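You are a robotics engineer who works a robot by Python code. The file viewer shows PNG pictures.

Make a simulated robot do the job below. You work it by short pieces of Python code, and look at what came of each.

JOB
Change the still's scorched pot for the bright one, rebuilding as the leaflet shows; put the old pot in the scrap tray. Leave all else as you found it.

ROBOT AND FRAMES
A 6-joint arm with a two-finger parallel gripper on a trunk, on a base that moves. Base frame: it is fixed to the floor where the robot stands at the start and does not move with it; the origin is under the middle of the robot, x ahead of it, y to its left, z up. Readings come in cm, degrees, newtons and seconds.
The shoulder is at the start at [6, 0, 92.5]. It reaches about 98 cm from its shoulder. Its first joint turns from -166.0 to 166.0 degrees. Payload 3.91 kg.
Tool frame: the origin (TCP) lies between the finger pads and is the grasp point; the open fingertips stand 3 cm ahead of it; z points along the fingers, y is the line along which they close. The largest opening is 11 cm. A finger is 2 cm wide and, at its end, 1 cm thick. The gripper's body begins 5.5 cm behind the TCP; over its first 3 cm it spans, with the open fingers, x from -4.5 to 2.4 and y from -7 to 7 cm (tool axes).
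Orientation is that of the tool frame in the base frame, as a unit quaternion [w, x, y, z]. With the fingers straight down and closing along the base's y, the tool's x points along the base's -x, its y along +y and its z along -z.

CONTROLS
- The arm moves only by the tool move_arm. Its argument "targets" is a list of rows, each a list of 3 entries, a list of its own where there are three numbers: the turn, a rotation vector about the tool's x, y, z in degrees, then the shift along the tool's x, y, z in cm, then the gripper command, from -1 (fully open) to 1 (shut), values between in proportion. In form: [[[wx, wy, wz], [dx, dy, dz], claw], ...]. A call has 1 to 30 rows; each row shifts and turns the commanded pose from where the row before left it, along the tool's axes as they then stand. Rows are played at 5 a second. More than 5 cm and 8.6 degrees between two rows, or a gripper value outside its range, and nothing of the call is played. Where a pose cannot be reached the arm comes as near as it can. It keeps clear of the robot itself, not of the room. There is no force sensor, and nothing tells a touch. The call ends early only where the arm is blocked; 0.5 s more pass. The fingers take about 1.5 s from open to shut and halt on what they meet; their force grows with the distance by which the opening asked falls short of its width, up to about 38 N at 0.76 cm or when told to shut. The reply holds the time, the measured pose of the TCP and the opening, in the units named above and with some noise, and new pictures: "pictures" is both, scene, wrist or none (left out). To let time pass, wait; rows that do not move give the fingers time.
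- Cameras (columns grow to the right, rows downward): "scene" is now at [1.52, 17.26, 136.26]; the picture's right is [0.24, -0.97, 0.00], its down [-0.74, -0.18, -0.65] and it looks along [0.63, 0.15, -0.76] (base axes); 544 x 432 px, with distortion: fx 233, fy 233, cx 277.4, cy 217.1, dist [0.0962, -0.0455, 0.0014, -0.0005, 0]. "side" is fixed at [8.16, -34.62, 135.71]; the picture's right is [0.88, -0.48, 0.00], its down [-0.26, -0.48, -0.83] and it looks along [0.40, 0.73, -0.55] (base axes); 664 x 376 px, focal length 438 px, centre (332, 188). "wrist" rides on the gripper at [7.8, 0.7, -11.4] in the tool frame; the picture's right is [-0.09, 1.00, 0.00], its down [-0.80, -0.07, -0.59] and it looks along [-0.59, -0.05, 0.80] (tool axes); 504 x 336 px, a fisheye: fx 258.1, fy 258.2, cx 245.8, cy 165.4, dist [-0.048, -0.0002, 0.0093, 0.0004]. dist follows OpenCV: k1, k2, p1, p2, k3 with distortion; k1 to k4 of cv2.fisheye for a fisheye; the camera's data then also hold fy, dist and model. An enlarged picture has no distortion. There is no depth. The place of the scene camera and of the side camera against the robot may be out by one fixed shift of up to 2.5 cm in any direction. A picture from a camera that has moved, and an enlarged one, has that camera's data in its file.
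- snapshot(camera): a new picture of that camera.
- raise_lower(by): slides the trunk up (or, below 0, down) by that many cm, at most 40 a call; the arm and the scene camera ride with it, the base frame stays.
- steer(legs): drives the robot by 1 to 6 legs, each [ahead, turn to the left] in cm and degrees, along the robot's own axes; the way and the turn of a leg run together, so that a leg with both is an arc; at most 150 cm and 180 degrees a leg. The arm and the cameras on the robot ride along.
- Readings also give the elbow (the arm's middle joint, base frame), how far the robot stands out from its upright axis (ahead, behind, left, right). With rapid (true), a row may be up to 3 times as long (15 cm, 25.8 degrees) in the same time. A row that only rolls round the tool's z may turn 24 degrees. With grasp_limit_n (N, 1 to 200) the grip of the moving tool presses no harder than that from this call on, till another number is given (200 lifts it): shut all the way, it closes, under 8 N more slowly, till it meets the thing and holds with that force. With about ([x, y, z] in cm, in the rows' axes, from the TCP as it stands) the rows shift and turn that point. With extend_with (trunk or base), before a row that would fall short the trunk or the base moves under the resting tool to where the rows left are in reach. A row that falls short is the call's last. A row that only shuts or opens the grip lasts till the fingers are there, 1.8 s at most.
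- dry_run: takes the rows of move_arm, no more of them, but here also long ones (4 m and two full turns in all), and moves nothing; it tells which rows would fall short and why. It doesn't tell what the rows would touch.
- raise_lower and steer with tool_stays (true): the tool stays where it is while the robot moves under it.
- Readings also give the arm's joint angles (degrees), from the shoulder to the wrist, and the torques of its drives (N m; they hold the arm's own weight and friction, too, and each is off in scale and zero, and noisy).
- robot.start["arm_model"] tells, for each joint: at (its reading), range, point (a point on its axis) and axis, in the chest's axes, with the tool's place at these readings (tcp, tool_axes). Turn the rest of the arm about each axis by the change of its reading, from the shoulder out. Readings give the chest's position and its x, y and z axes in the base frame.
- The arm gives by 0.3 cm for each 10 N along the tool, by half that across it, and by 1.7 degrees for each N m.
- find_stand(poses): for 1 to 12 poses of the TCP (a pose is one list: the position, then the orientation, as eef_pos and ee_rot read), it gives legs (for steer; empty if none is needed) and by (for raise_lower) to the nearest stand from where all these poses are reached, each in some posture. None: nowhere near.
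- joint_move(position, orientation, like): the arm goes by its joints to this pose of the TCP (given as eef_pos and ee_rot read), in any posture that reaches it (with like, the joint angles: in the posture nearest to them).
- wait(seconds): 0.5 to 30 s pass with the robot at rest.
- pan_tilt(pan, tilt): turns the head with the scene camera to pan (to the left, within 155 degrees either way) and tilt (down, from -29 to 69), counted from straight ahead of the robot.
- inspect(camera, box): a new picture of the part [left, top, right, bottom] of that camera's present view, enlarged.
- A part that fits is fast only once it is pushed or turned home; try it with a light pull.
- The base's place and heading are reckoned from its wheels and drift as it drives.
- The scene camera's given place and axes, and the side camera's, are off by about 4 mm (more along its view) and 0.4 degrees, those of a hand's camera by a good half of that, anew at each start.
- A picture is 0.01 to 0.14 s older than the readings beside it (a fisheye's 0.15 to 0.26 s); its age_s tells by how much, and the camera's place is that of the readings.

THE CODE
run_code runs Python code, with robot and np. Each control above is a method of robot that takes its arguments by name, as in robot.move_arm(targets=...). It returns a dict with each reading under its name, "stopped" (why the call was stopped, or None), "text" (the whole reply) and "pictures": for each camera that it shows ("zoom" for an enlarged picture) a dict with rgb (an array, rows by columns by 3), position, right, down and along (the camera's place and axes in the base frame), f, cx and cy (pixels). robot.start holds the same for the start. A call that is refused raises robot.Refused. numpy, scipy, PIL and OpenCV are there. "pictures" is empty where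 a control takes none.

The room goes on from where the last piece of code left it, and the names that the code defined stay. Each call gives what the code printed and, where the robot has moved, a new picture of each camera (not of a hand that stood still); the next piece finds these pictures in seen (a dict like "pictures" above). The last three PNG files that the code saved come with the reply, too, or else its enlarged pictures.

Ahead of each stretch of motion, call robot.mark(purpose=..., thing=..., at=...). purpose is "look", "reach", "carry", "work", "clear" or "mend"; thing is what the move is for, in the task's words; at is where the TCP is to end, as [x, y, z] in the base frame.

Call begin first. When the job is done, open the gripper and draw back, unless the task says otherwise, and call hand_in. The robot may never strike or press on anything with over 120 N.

Request:
begin()

```text
The code runs in /workdir/runs/start0.
time_s: 0.0
eef_pos: [23.15, 36.1, 106.33]
ee_rot: [0.001, 0.0, 1.0, 0.001]
finger_gap: 10.99
joint angles: [-64.7, -0.7, 0.0, 105.4, 0.0, 75.3, 64.7]
joint torques: [-0.78, -10.02, -1.46, -9.11, 0.21, 0.12, -0.04]
elbow: [7.26, 3.05, 132.24]
trunk travel left (down, up): [-35.0, 26.0]
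robot x, y, heading: [0.41, -0.3, 0.1]
stands out: [28.3, 26.0, 43.2, 26.3]
chest position: [-0.08, 0.02, 92.53]
chest axes: [[1.0, 0.0, 0.0], [0.0, 1.0, -0.0001], [0.0, 0.0001, 1.0]]
head pan, tilt: [13.8, 49.5]
at 0 s; pictures: scene, wrist, side
```

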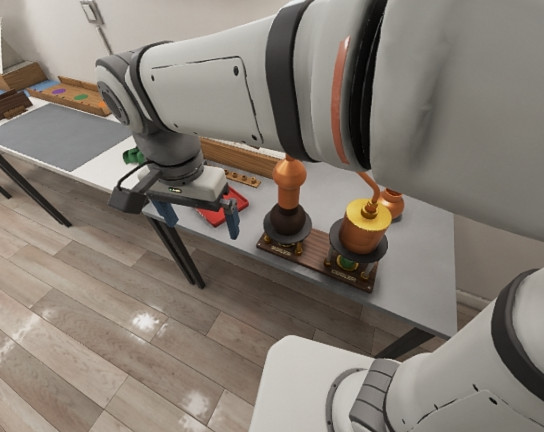

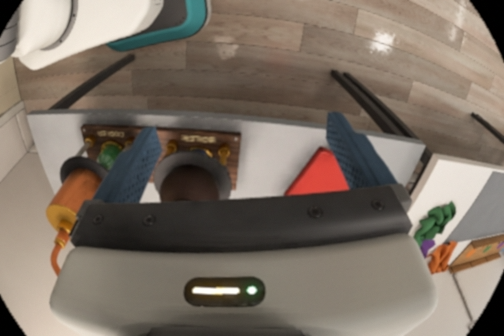

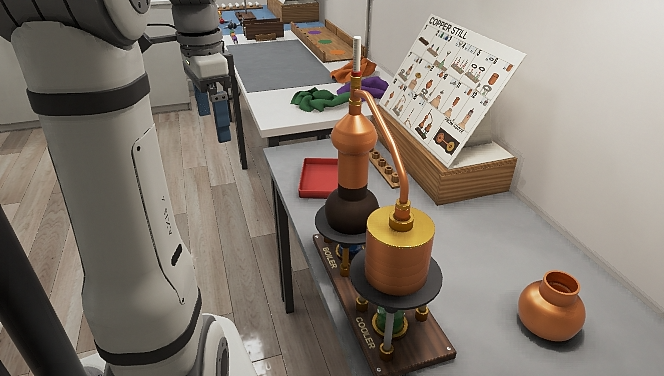

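```python
print(robot.start.keys())
print(robot.start['arm_model'])
r=robot.inspect(camera='side',box=[370,5,540,175])
r=robot.inspect(camera='side',box=[290,20,450,200])
r=robot.inspect(camera='side',box=[290,180,470,376])
print(r['text'])
```

```text
dict_keys(['stopped', 'text', 'time_s', 'eef_pos', 'ee_rot', 'finger_gap', 'joint angles', 'joint torques', 'elbow', 'trunk travel left (down, up)', 'robot x, y, heading', 'stands out', 'chest position', 'chest axes', 'head pan, tilt', 'pictures', 'arm_model'])
{'at': [-64.67, -0.71, 0.0, 105.44, 0.0, 75.27, 64.67], 'range': [[-164.0, 164.0], [-84.0, 118.0], [0.0, 0.0], [2.0, 147.0], [-164.0, 164.0], [-115.0, 115.0], [-172.0, 172.0]], 'point': [[6.0, 0.0, -15.98], [6.0, -0.01, 0.02], [5.94, -0.14, 12.01], [7.4, 2.96, 40.06], [12.71, 14.18, 40.71], [23.13, 36.17, 34.31], [23.13, 36.17, 27.31]], 'axis': [[0.0, 0.0001, -1.0], [-0.9038, 0.4279, 0.0], [0.0, 0.0, 0.0], [-0.9038, 0.4279, 0.0], [0.4138, 0.8742, -0.2542], [-0.9038, 0.4279, 0.0], [0.0, 0.0, -1.0]], 'slides': [False, False, False, False, False, False, False], 'tcp': [23.13, 36.17, 13.81], 'tool_axes': [[-1.0, 0.0, 0.0], [0.0, 1.0, 0.0], [0.0, 0.0, -1.0]]}
1.92 times; it has an f, cx and cy of its own
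at 0 s; pictures: 002_zoom.png, 003_zoom.png, 004_zoom.png
```

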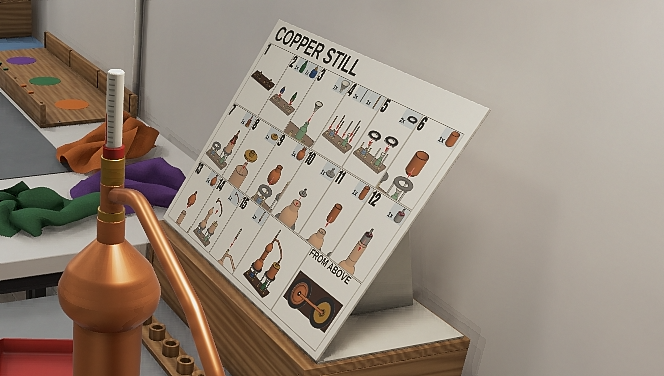

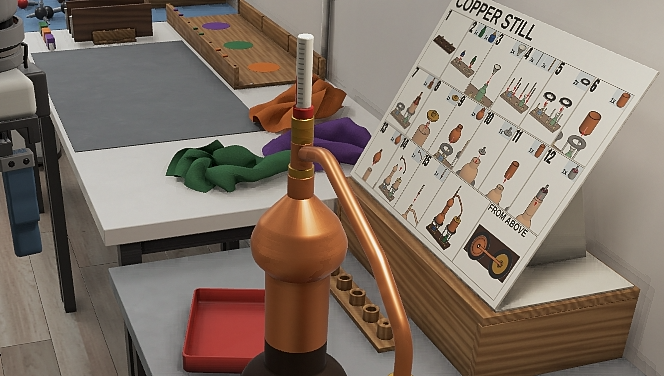

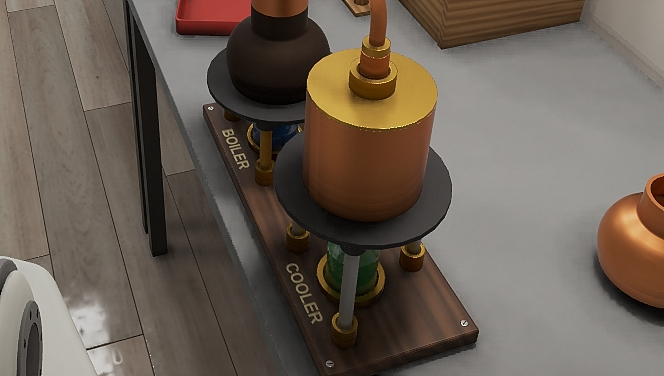

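```python
from PIL import Image
import cv2
def save(pic,name,scale=1):
    im=Image.fromarray(pic['rgb'])
    if scale!=1: im=im.resize((int(im.width*scale),int(im.height*scale)),Image.LANCZOS)
    im.save(name)
r=robot.inspect(camera='side',box=[380,55,490,117]); save(r['pictures']['zoom'],'a.png',2)
r=robot.inspect(camera='side',box=[378,85,488,147]); save(r['pictures']['zoom'],'b.png',2)
r=robot.inspect(camera='side',box=[410,25,520,100]); save(r['pictures']['zoom'],'c.png',2)
print({k:v for k,v in r['pictures']['zoom'].items() if k!='rgb'})
for k,p in robot.start['pictures'].items(): print(k,{k:v for k,v in p.items() if k!='rgb'})
```

```text
{'position': array([  8.16, -34.62, 135.71]), 'right': array([ 0.8778, -0.4791,  0.    ]), 'down': array([-0.2641, -0.4838, -0.8344]), 'along': array([ 0.3997,  0.7324, -0.5512]), 'f': 2196.3, 'cx': -334.8, 'cy': 817.2, 'age_s': 0.027}
scene {'position': array([  1.52,  17.26, 136.26]), 'right': array([ 2.383e-01, -9.712e-01,  1.000e-04]), 'down': array([-0.7391, -0.1813, -0.6488]), 'along': array([ 0.6301,  0.1545, -0.761 ]), 'f': 233.0, 'cx': 277.4, 'cy': 217.1, 'fy': 233.0, 'dist': array([ 0.0962, -0.0455,  0.0014, -0.0005,  0.    ]), 'model': 'radial', 'age_s': 0.041}
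wrist {'position': array([ 15.29,  36.81, 117.52]), 'right': array([8.850e-02, 9.961e-01, 8.000e-04]), 'down': array([ 0.7992, -0.0715,  0.5968]), 'along': array([ 0.5945, -0.0521, -0.8024]), 'f': 258.1, 'cx': 245.8, 'cy': 165.4, 'fy': 258.2, 'dist': array([-0.048 , -0.0002,  0.0093,  0.0004]), 'model': 'fisheye', 'age_s': 0.227}
side {'position': array([  8.16, -34.62, 135.71]), 'right': array([ 0.8778, -0.4791,  0.    ]), 'down': array([-0.2641, -0.4838, -0.8344]), 'along': array([ 0.3997,  0.7324, -0.5512]), 'f': 438.1, 'cx': 332.0, 'cy': 188.0, 'age_s': 0.027}
at 0 s; pictures: a.png, b.png, c.png
```

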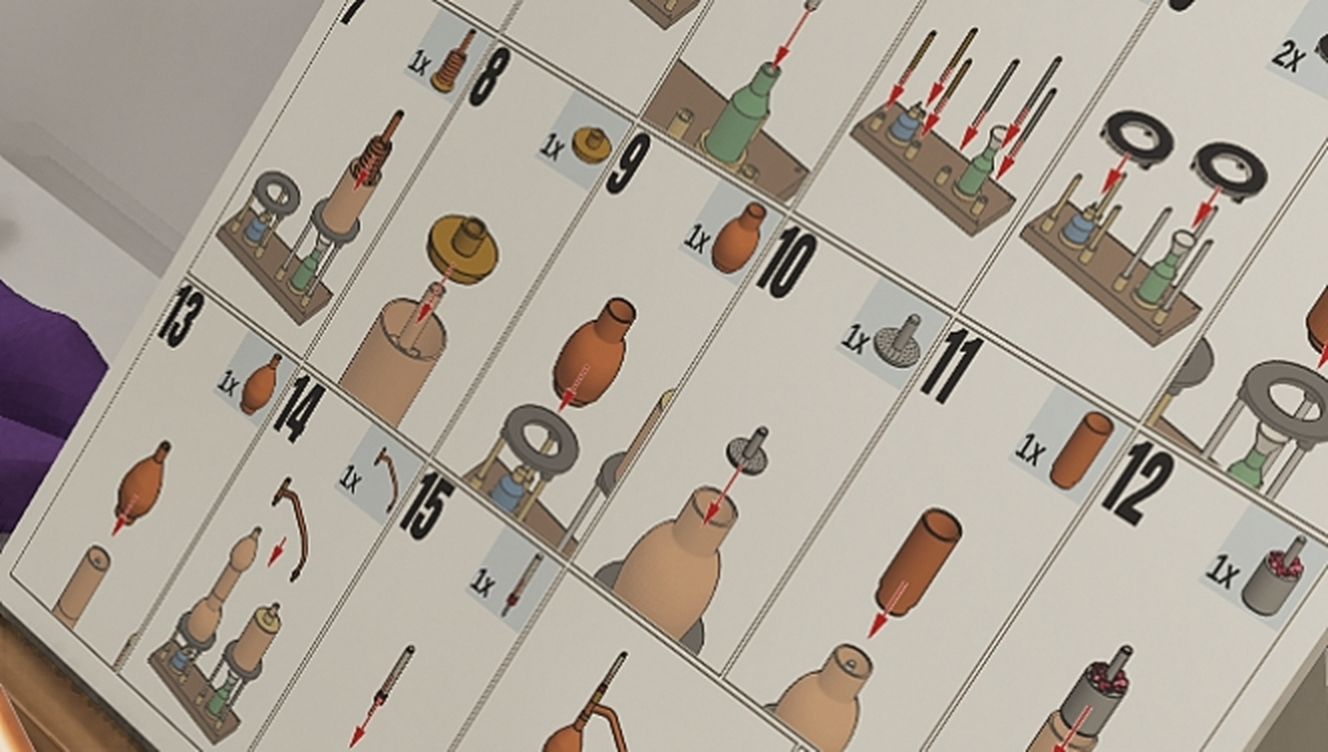

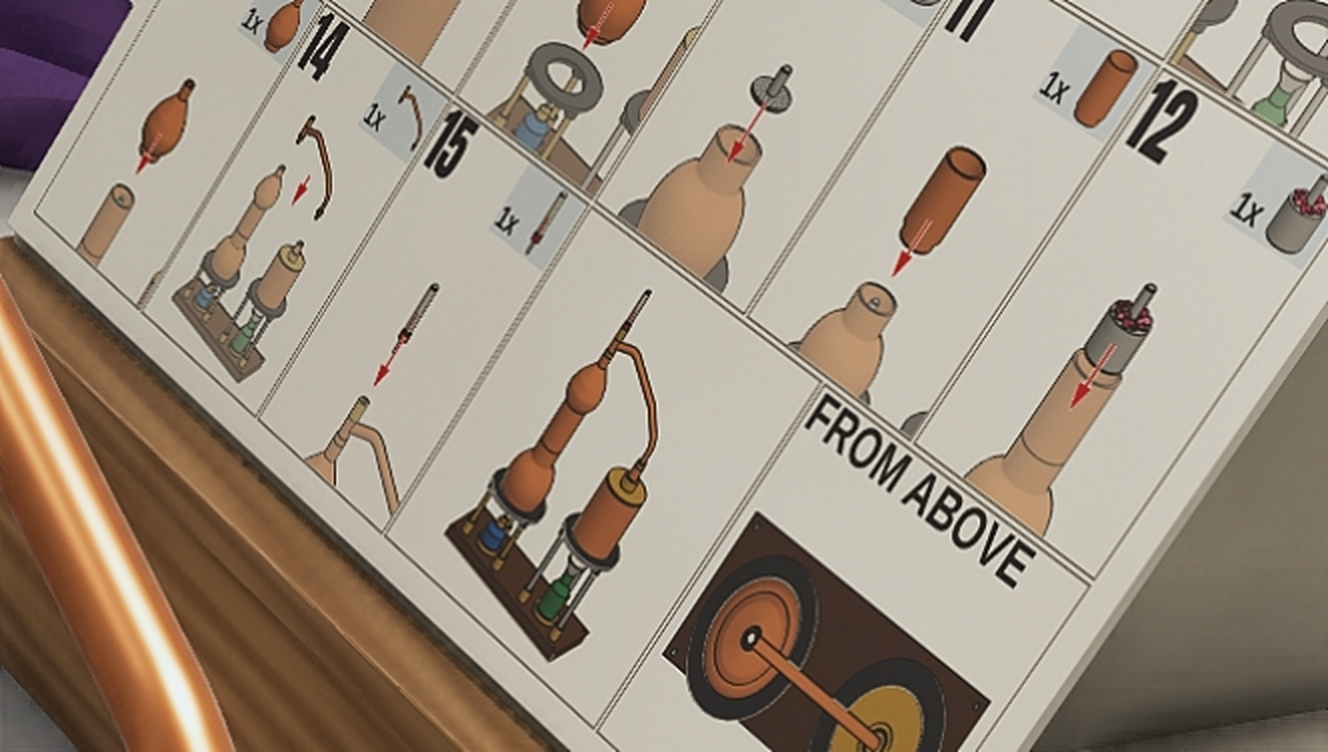

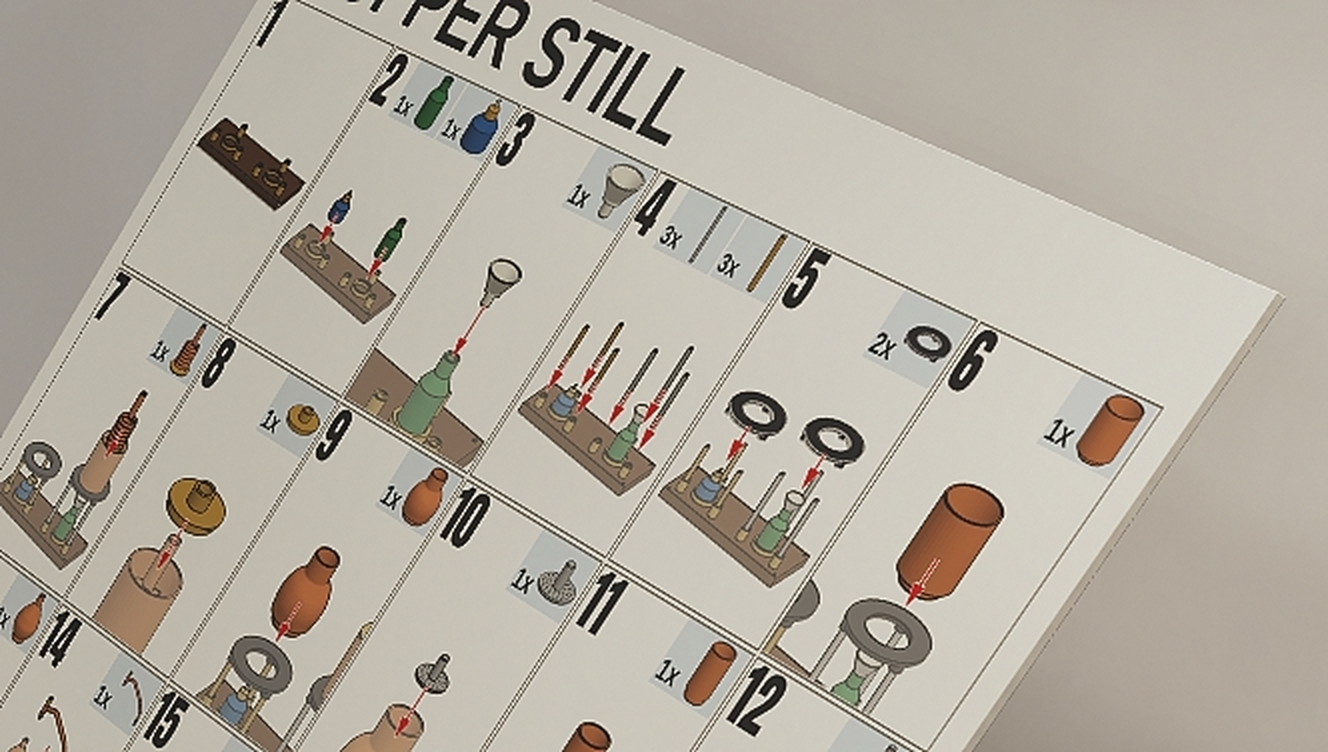

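```python
Z={}
def zoom(cam,box,name=None,scale=2):
    r=robot.inspect(camera=cam,box=box); p=r['pictures']['zoom']
    if name: Z[name]=p; save(p,name+'.png',scale)
    return p
zoom('side',[300,25,440,135],'s1')
zoom('side',[290,110,450,250],'s2')
zoom('scene',[180,130,420,310],'c1')
```

```text
at 0 s; pictures: s1.png, s2.png, c1.png
```

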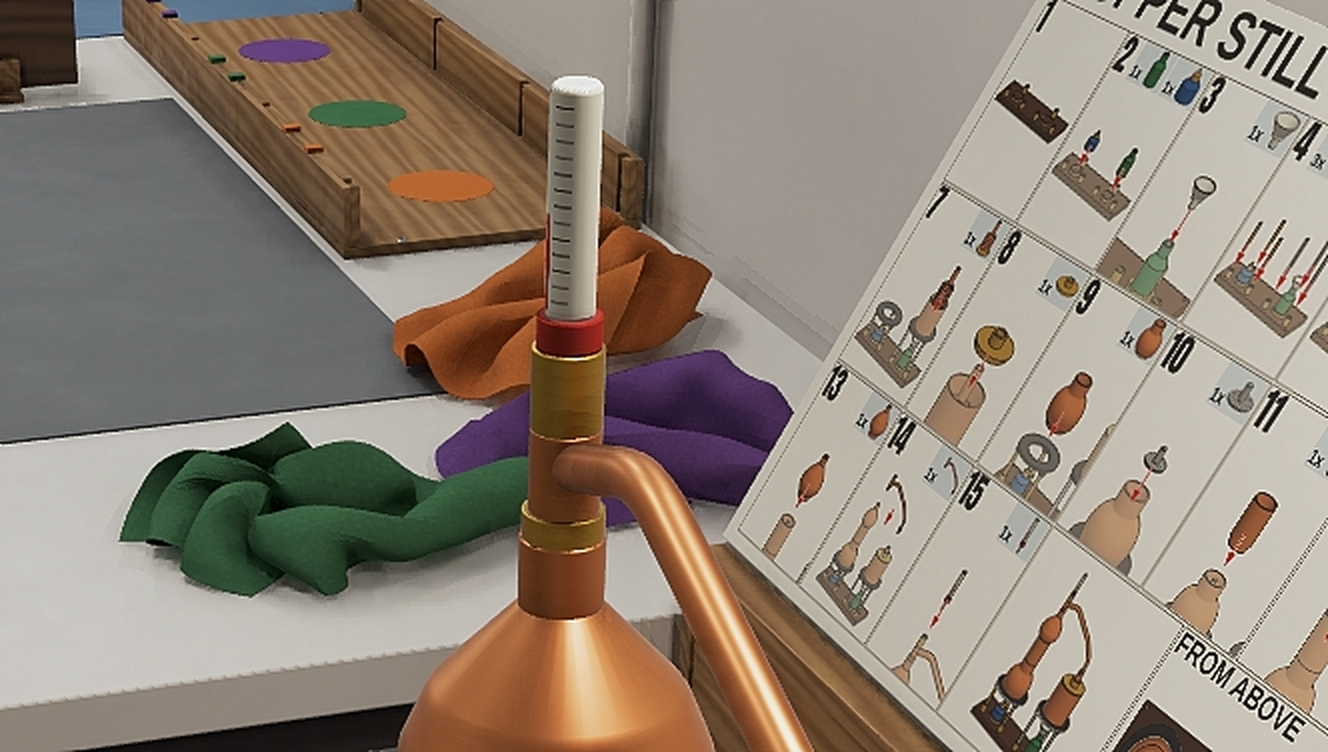

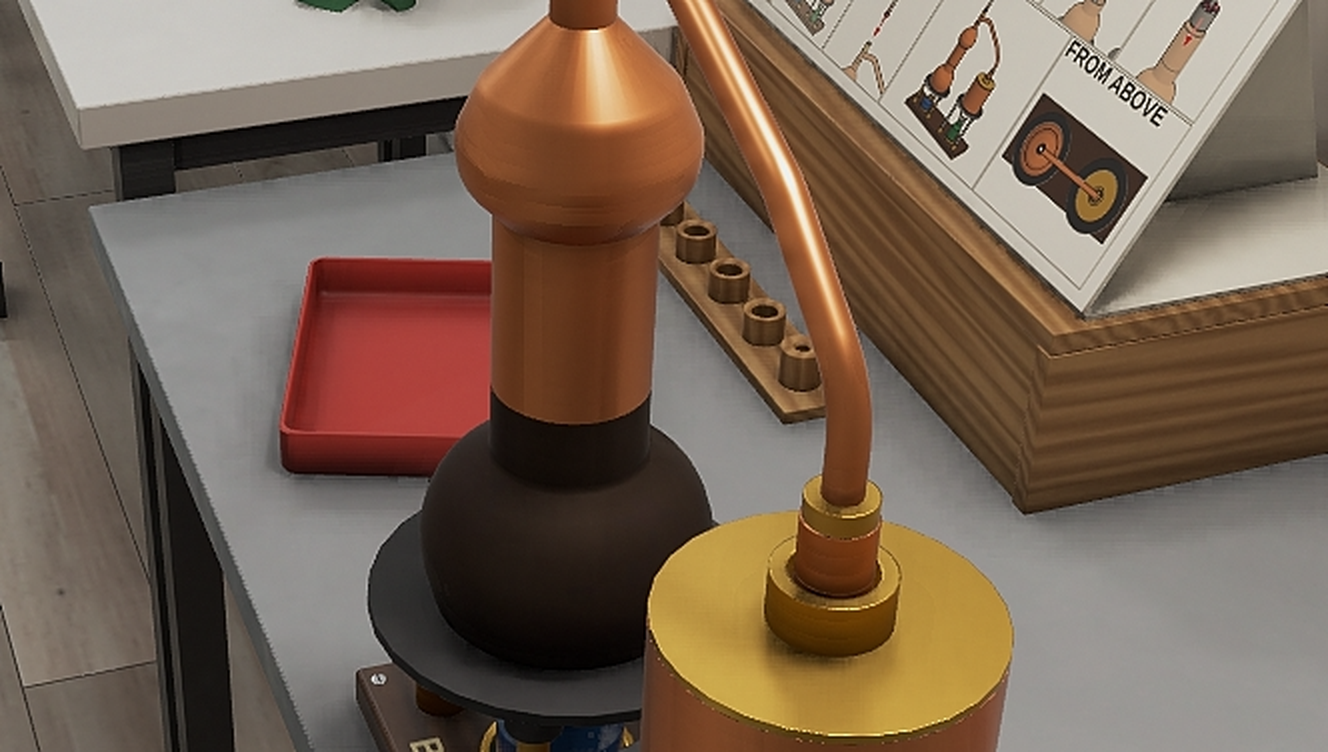

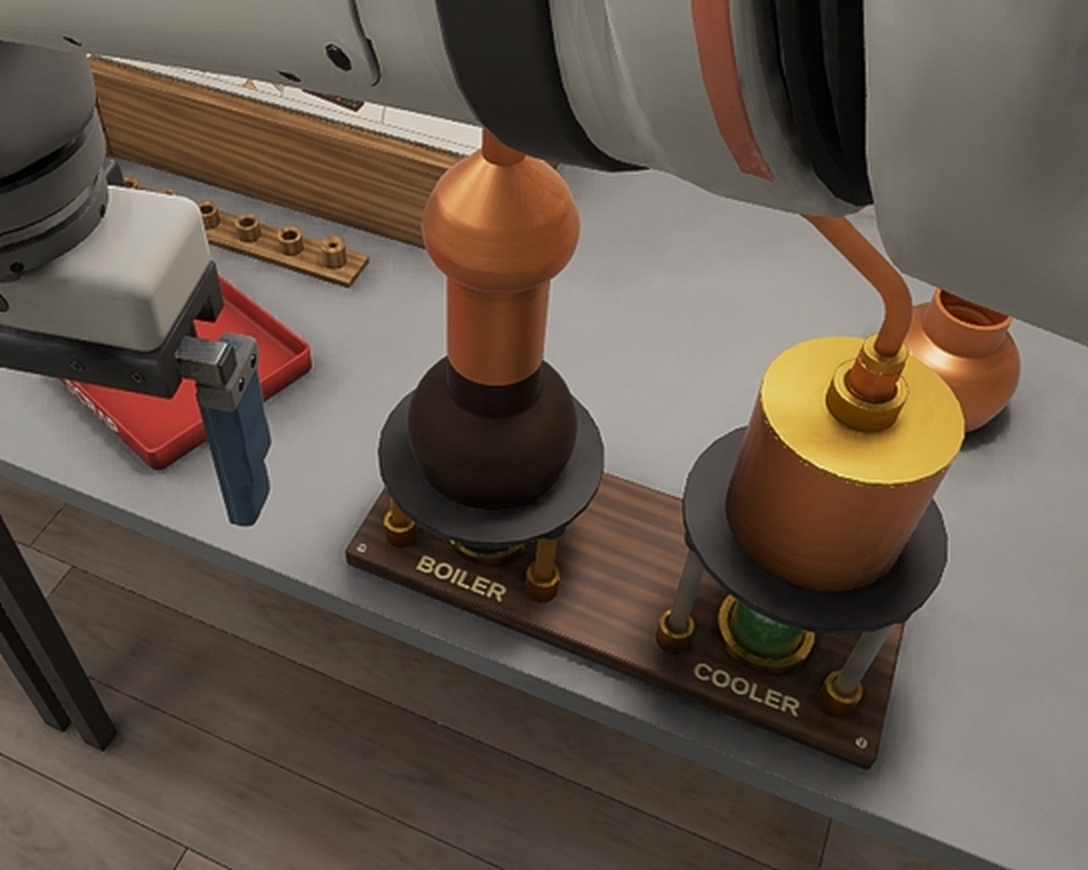

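```python
from scipy.spatial.transform import Rotation as Rot
from scipy.optimize import least_squares
OFF={'side':np.zeros(3),'scene':np.zeros(3)}
def camR(p): return np.array([p['right'],p['down'],p['along']],float)
def ray(p,u,v):
    f=p['f']; fy=p.get('fy',f)
    K=np.array([[f,0,p['cx']],[0,fy,p['cy']],[0,0,1.]])
    pt=np.array([[[u,v]]],float)
    if p.get('model')=='fisheye': x,y=cv2.fisheye.undistortPoints(pt,K,np.array(p['dist'],float))[0,0]
    elif p.get('model')=='radial': x,y=cv2.undistortPoints(pt,K,np.array(p['dist'],float))[0,0]
    else: x,y=(u-p['cx'])/f,(v-p['cy'])/fy
    d=camR(p).T@np.array([x,y,1.]); return np.array(p['position'],float),d/np.linalg.norm(d)
def proj(p,P):
    P=np.atleast_2d(np.array(P,float)); C=(P-np.array(p['position']))@camR(p).T
    f=p['f']; fy=p.get('fy',f)
    K=np.array([[f,0,p['cx']],[0,fy,p['cy']],[0,0,1.]])
    if p.get('model')=='fisheye':
        r=np.hypot(C[:,0],C[:,1]); th=np.arctan2(r,C[:,2]); k=p['dist']
        td=th*(1+k[0]*th**2+k[1]*th**4+k[2]*th**6+k[3]*th**8)
        return np.c_[f*td*C[:,0]/r+p['cx'],fy*td*C[:,1]/r+p['cy']]
    if p.get('model')=='radial':
        return cv2.projectPoints(C,np.zeros(3),np.zeros(3),K,np.array(p['dist'],float))[0][:,0]
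    return np.c_[f*C[:,0]/C[:,2]+p['cx'],fy*C[:,1]/C[:,2]+p['cy']]
def tri(*obs):
    A=np.zeros((3,3)); b=np.zeros(3); R=[]
    for p,u,v in obs:
        o,d=ray(p,u,v); M=np.eye(3)-np.outer(d,d); A+=M; b+=M@o; R.append((o,M))
    X=np.linalg.solve(A,b); return X.round(2),[round(float(np.linalg.norm(M@(X-o))),2) for o,M in R]
def hit(p,u,v,z):
    o,d=ray(p,u,v); return (o+d*(z-o[2])/d[2]).round(2)
def S(name,u,v,s=2): return (Z[name],u/s,v/s)
zoom('side',[290,200,470,376],'s3')
zoom('side',[170,50,280,150],'s4')
zoom('wrist',[20,90,280,280],'w1')
for k in Z: print(k,Z[k]['rgb'].shape,{a:v for a,v in Z[k].items() if a!='rgb'})
```

```text
s1 (376, 664, 3) {'position': array([  8.16, -34.62, 135.71]), 'right': array([ 0.8778, -0.4791,  0.    ]), 'down': array([-0.2641, -0.4838, -0.8344]), 'along': array([ 0.3997,  0.7324, -0.5512]), 'f': 1497.5, 'cx': 202.1, 'cy': 557.2, 'age_s': 0.027}
s2 (376, 664, 3) {'position': array([  8.16, -34.62, 135.71]), 'right': array([ 0.8778, -0.4791,  0.    ]), 'down': array([-0.2641, -0.4838, -0.8344]), 'along': array([ 0.3997,  0.7324, -0.5512]), 'f': 1176.6, 'cx': 229.9, 'cy': 209.5, 'age_s': 0.027}
c1 (435, 544, 3) {'position': array([  1.52,  17.26, 136.26]), 'right': array([ 2.383e-01, -9.712e-01,  1.000e-04]), 'down': array([-0.7391, -0.1813, -0.6488]), 'along': array([ 0.6301,  0.1545, -0.761 ]), 'f': 540.1, 'cx': 222.2, 'cy': 211.3, 'age_s': 0.041}
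s3 (376, 664, 3) {'position': array([  8.16, -34.62, 135.71]), 'right': array([ 0.8778, -0.4791,  0.    ]), 'down': array([-0.2641, -0.4838, -0.8344]), 'along': array([ 0.3997,  0.7324, -0.5512]), 'f': 935.9, 'cx': 229.5, 'cy': -25.6, 'age_s': 0.027}
s4 (376, 664, 3) {'position': array([  8.16, -34.62, 135.71]), 'right': array([ 0.8778, -0.4791,  0.    ]), 'down': array([-0.2641, -0.4838, -0.8344]), 'along': array([ 0.3997,  0.7324, -0.5512]), 'f': 1647.3, 'cx': 734.3, 'cy': 518.9, 'age_s': 0.027}
w1 (504, 504, 3) {'position': array([ 15.29,  36.81, 117.52]), 'right': array([8.850e-02, 9.961e-01, 8.000e-04]), 'down': array([ 0.7992, -0.0715,  0.5968]), 'along': array([ 0.5945, -0.0521, -0.8024]), 'f': 314.9, 'cx': 458.3, 'cy': 206.3, 'age_s': 0.227}
at 0 s; pictures: s3.png, s4.png, w1.png
```

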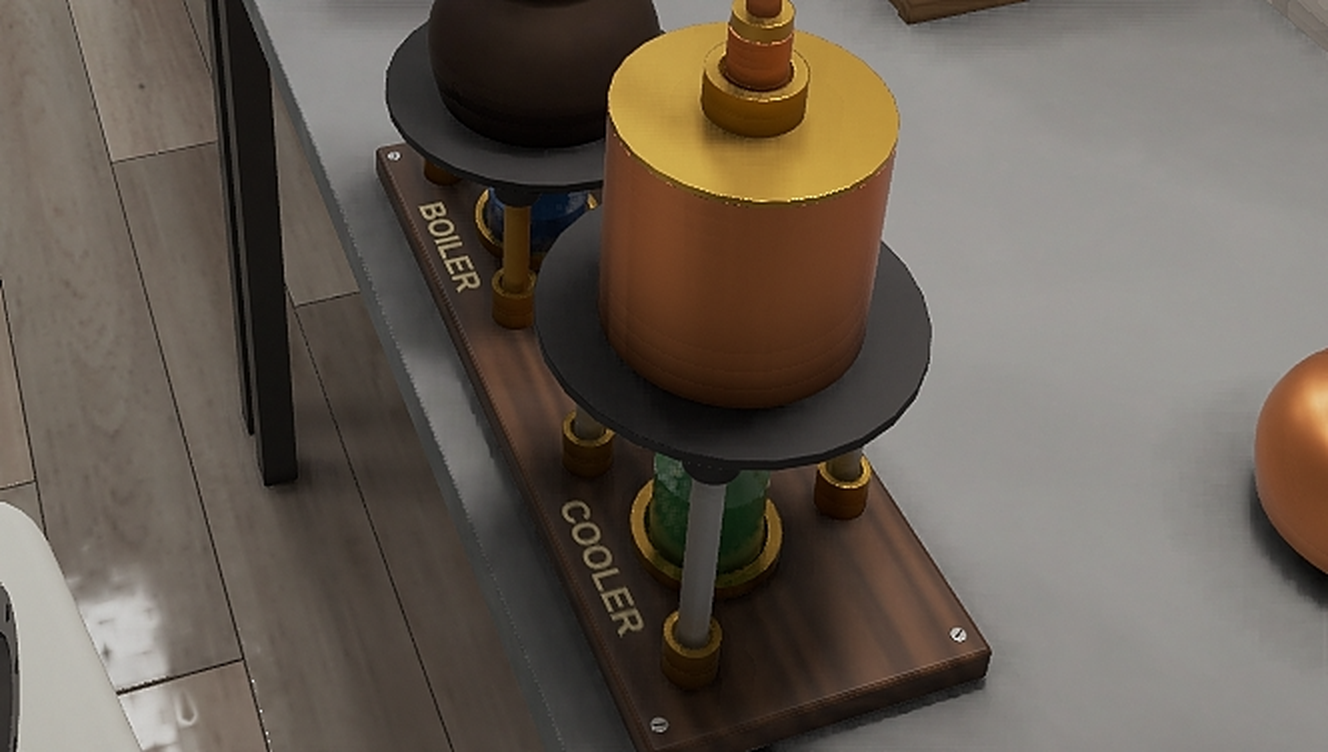

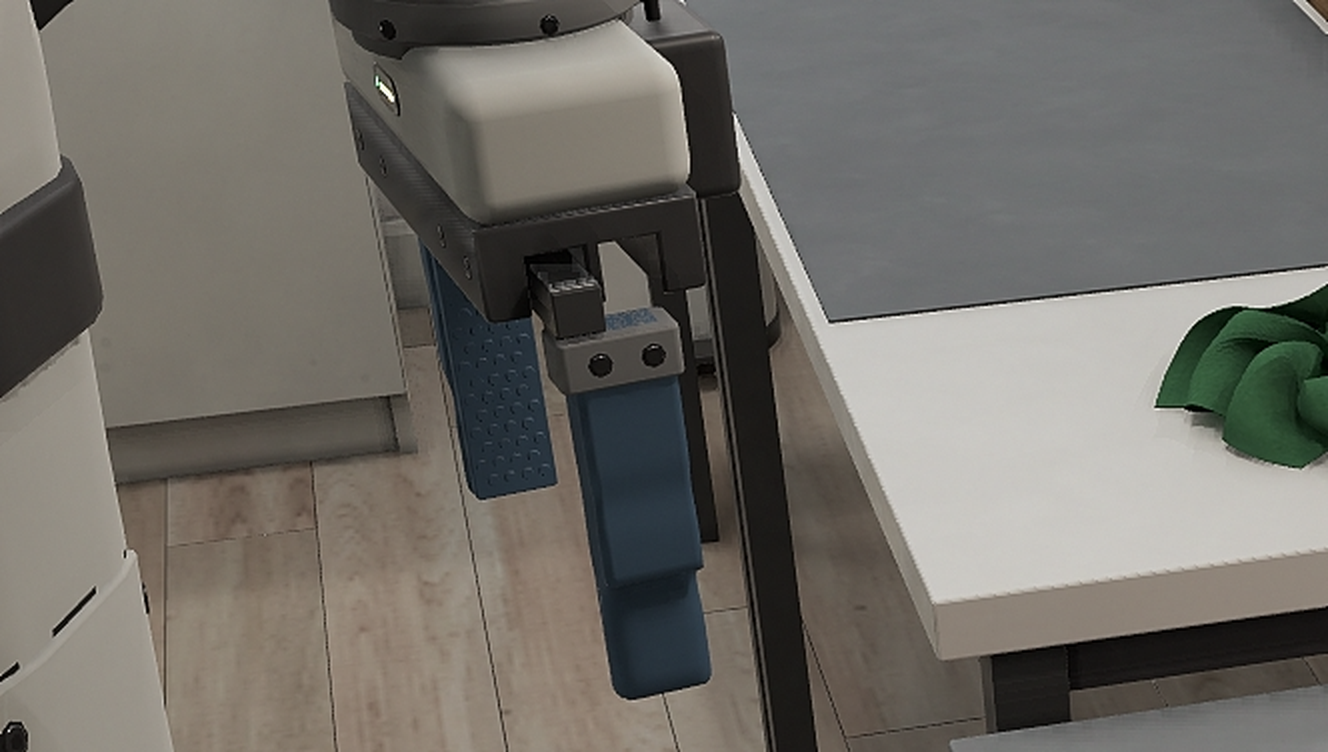

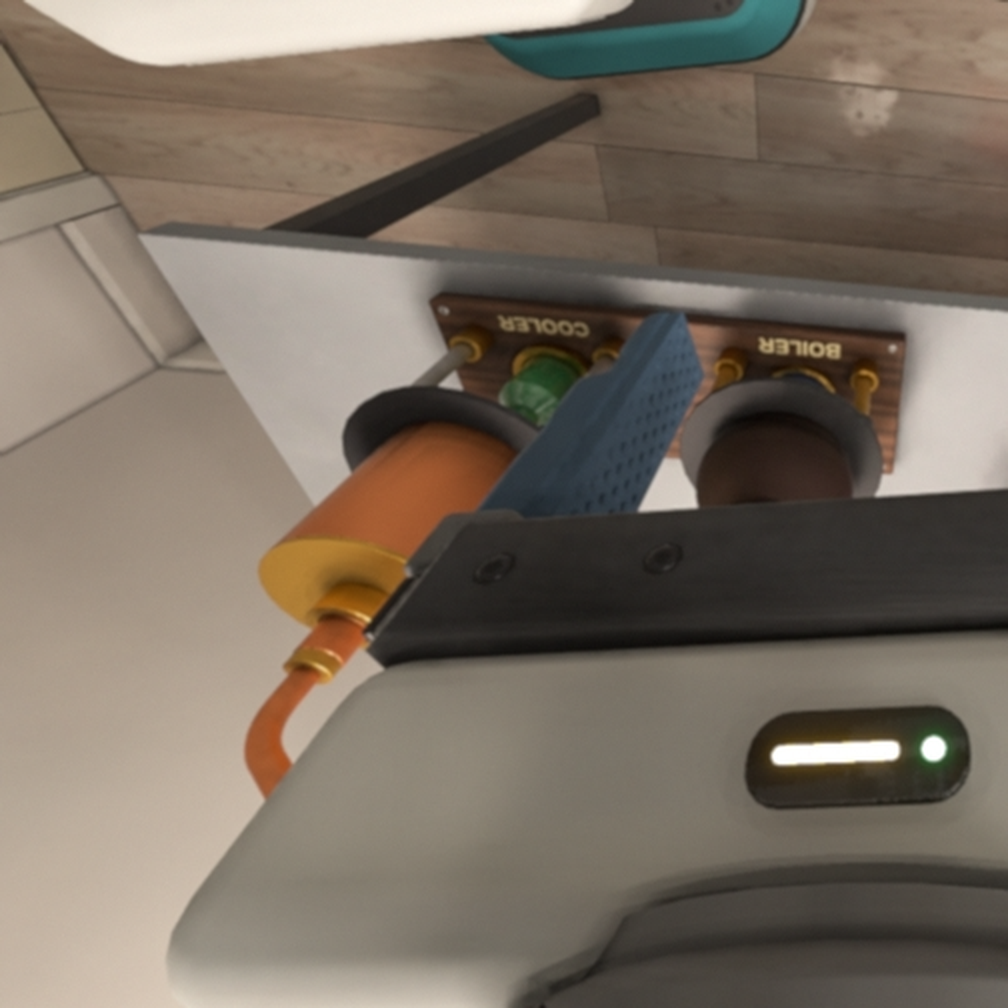

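```python
print('L screw',tri(S('s3',394,156),S('c1',362,548)),tri(S('s3',394,156),S('c1',362,548),S('w1',892,348)))
print('R screw',tri(S('s3',659,725),S('c1',861,743)),tri(S('s3',659,725),S('c1',861,743),S('w1',444,310)))
T=np.array(robot.start['eef_pos'])
for sy in (-1,1):
  for yy in (5.5,6.5):
    pts=[T+[sx,sy*yy,-3] for sx in (-1,1)]
    print(sy,yy,(proj(Z['s4'],pts)*2).round(0).tolist(),(proj(Z['c1'],pts)*2).round(0).tolist(),(proj(Z['w1'],pts)*2).round(0).tolist())
print('tip',tri(S('s4',666,690),S('c1',243,524)))
print('pipe end collar',tri(S('s2',842,500),S('c1',885,350),S('w1',308,668)))
zoom('scene',[140,160,260,260],'c2')
zoom('wrist',[250,80,450,240],'w2')
```

```text
L screw (array([41.17, 32.9 , 73.23]), [0.0, 0.0]) (array([41.06, 32.67, 73.55]), [0.08, 0.18, 0.17])
R screw (array([35.02, -0.96, 72.84]), [0.05, 0.05]) (array([34.65, -1.18, 73.65]), [0.2, 0.44, 0.32])
-1 5.5 [[591.0, 657.0], [681.0, 637.0]] [[228.0, 522.0], [247.0, 481.0]] [[694.0, 311.0], [716.0, 378.0]]
-1 6.5 [[604.0, 676.0], [695.0, 655.0]] [[253.0, 527.0], [272.0, 486.0]] [[655.0, 314.0], [680.0, 380.0]]
1 5.5 [[461.0, 475.0], [544.0, 458.0]] [[-39.0, 467.0], [-13.0, 428.0]] [[1139.0, 275.0], [1129.0, 346.0]]
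1 6.5 [[451.0, 460.0], [532.0, 444.0]] [[-63.0, 462.0], [-36.0, 424.0]] [[1181.0, 271.0], [1169.0, 343.0]]
tip (array([ 23.42,  30.65, 101.96]), [0.3, 0.3])
pipe end collar (array([40.99,  5.08, 99.99]), [0.32, 0.56, 0.44])
at 0 s; pictures: c2.png, w2.png
```

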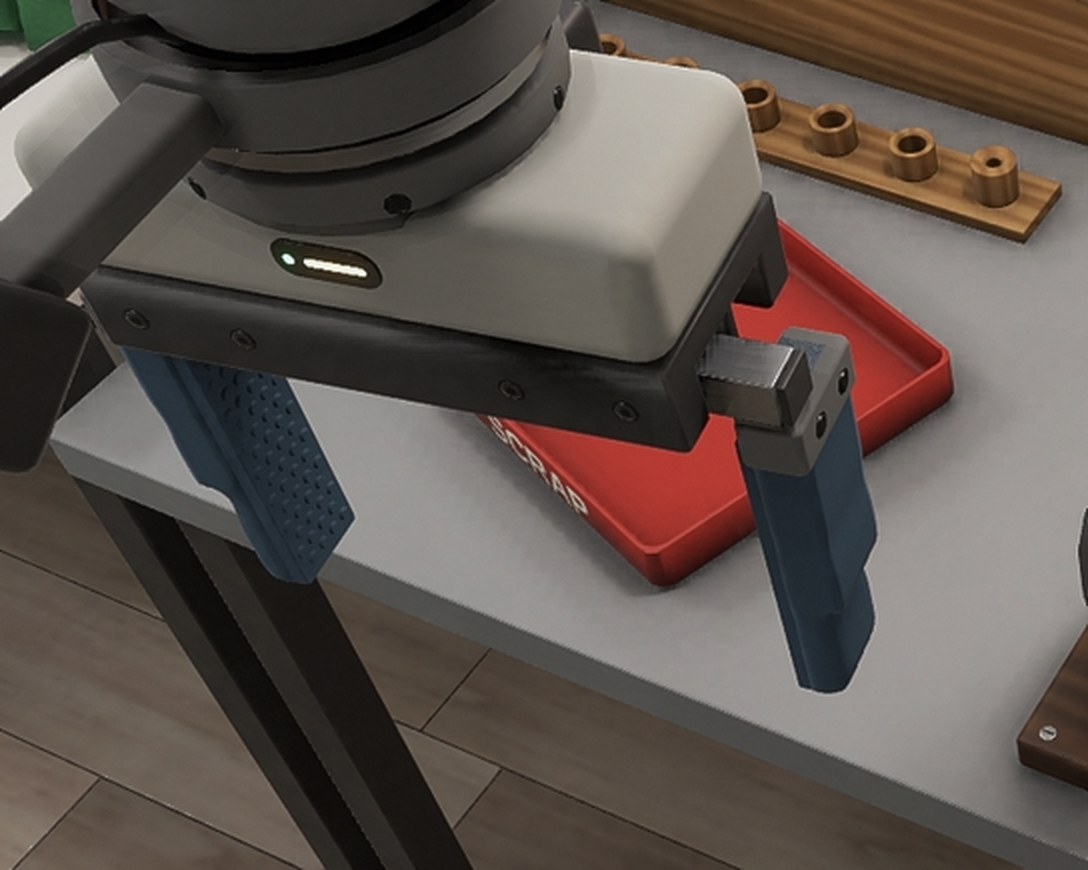

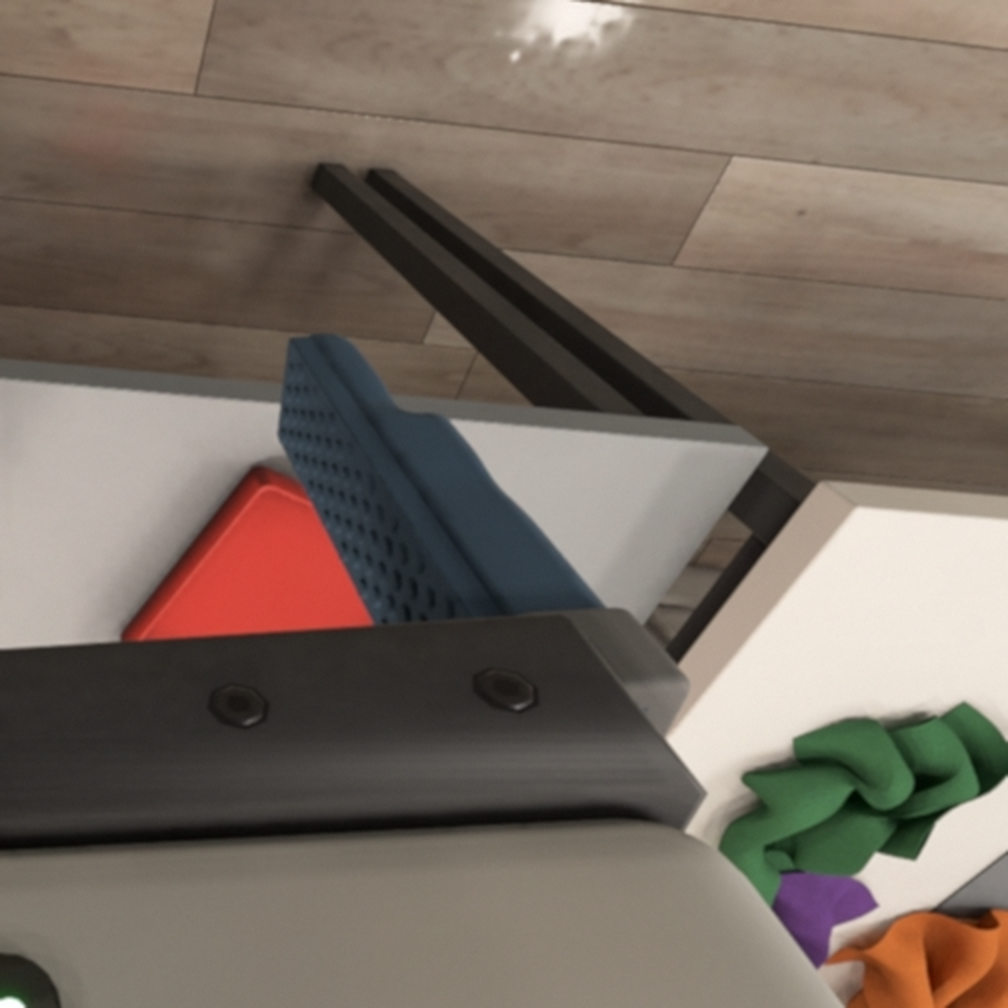

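```python
def zcrop(cam,box,name,crop=None,scale=3):
    p=robot.inspect(camera=cam,box=box)['pictures']['zoom']; Z[name]=p
    im=Image.fromarray(p['rgb'])
    if crop: im=im.crop(crop)
    im.resize((int(im.width*scale),int(im.height*scale)),Image.LANCZOS).save(name+'.png'); print(name,p['f'],p['rgb'].shape)
zcrop('side',[380,80,440,135],'l1',scale=2.2)
zcrop('side',[425,70,495,125],'l2',scale=2.2)
zcrop('side',[505,255,600,350],'np',scale=2.2)
```

```text
l1 2995.0 (376, 664, 3)
l2 2995.0 (376, 664, 3)
np 1734.0 (376, 664, 3)
at 0 s; pictures: l1.png, l2.png, np.png
```

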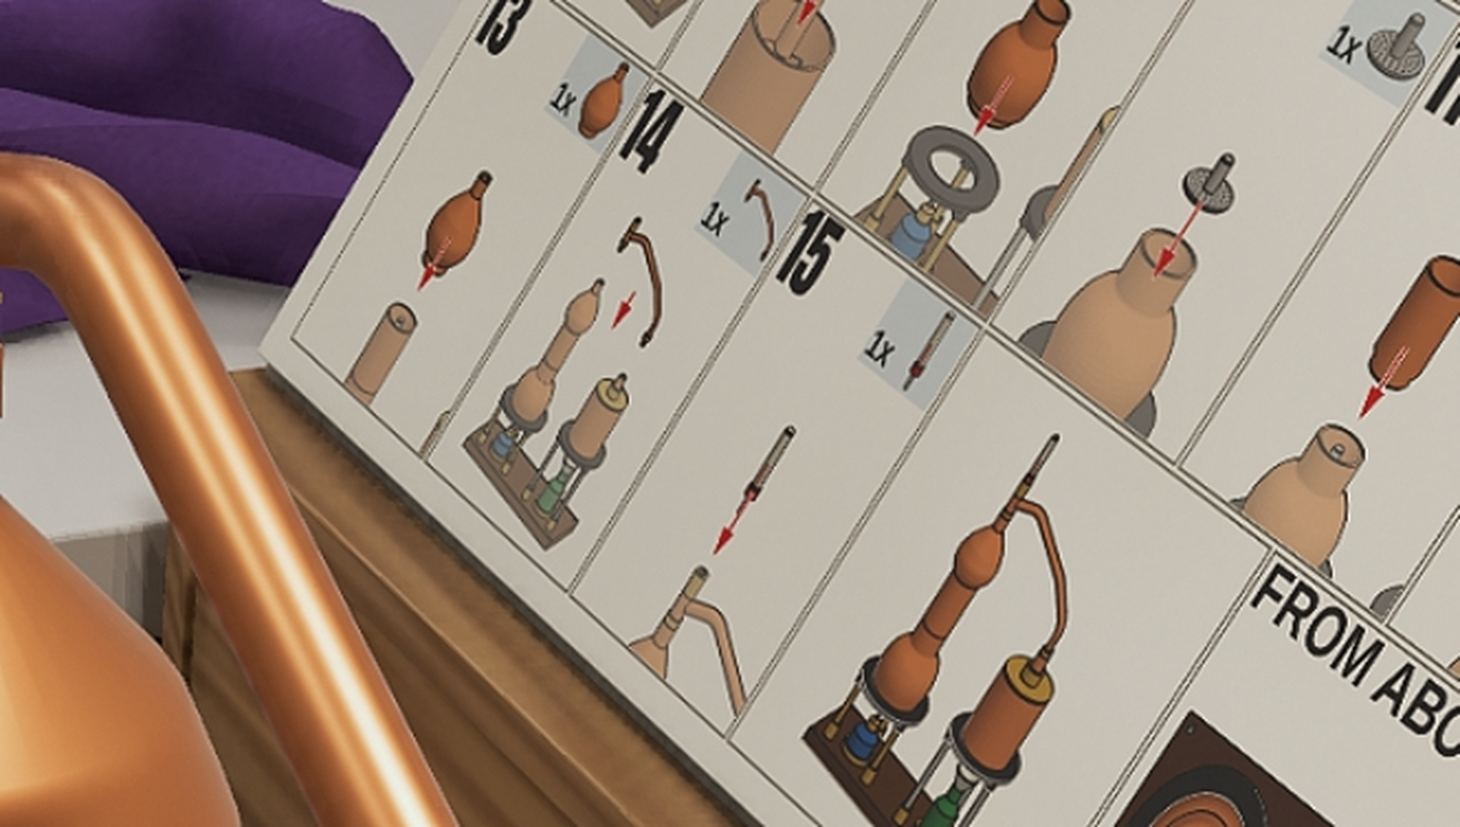

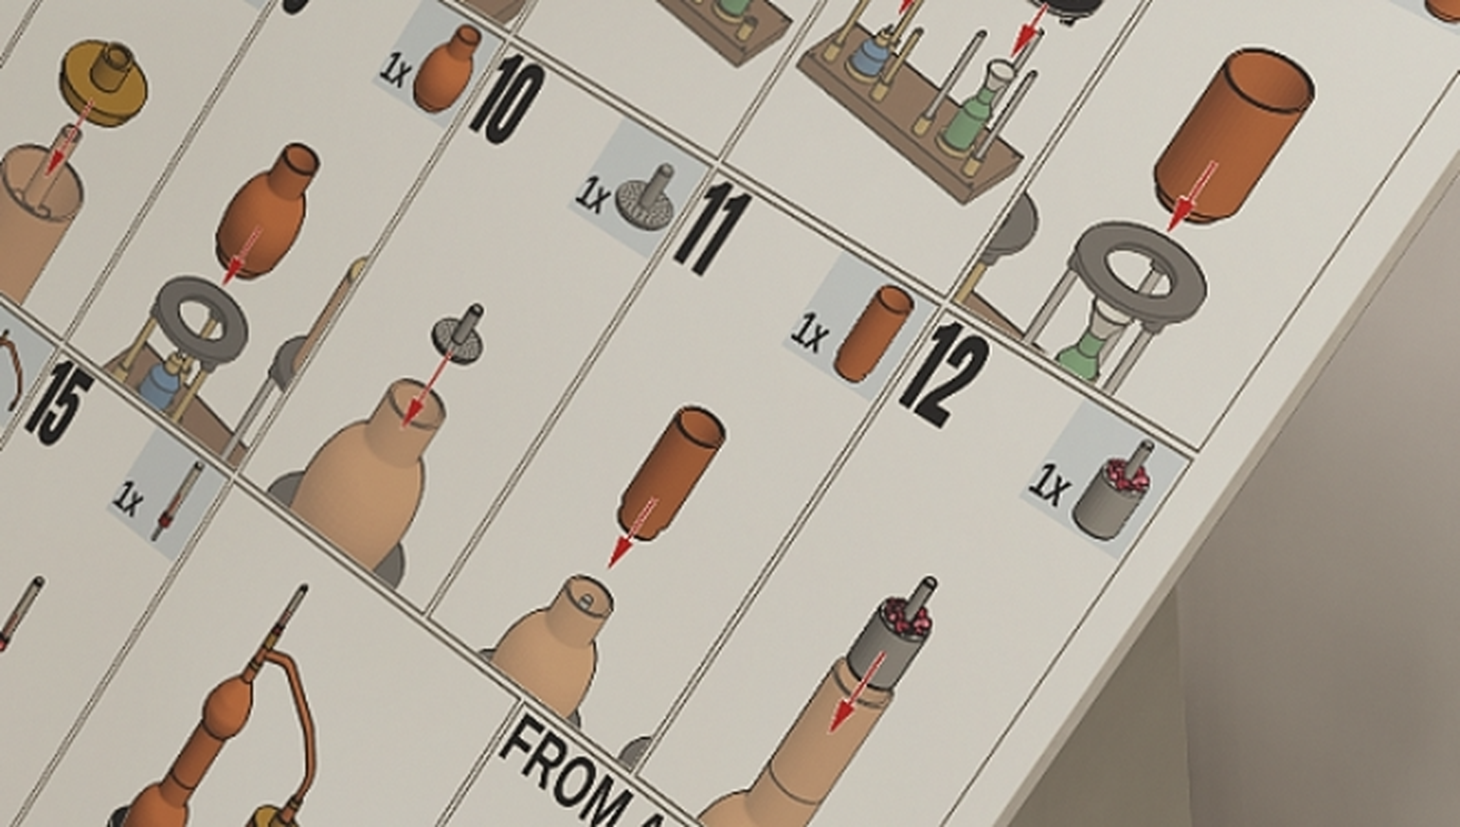

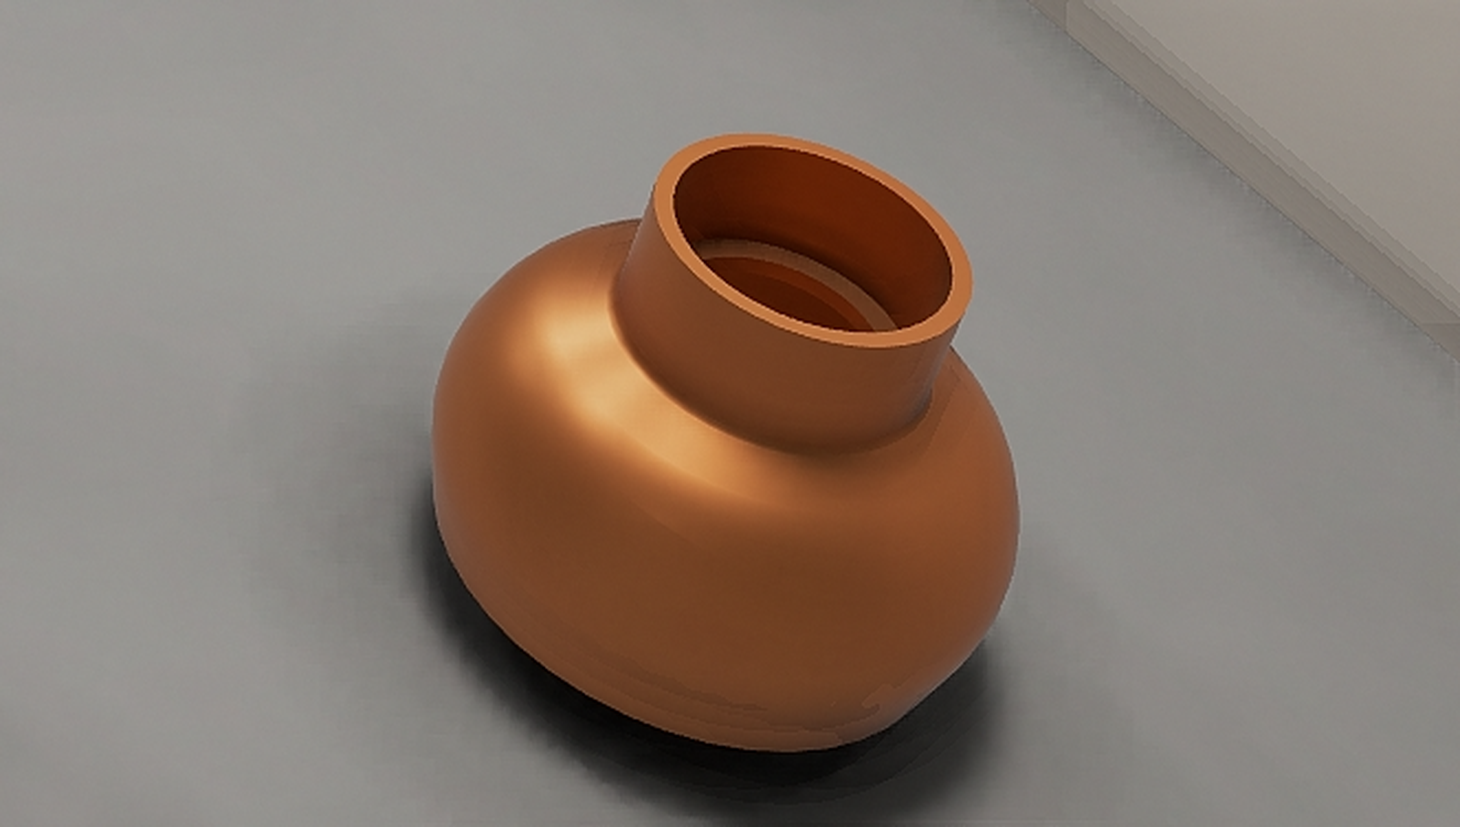

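```python
zoom('scene',[245,140,335,260],'c3')
zoom('scene',[320,165,420,300],'c4')
zoom('scene',[380,170,480,350],'c5')
```

```text
at 0 s; pictures: c3.png, c4.png, c5.png
```

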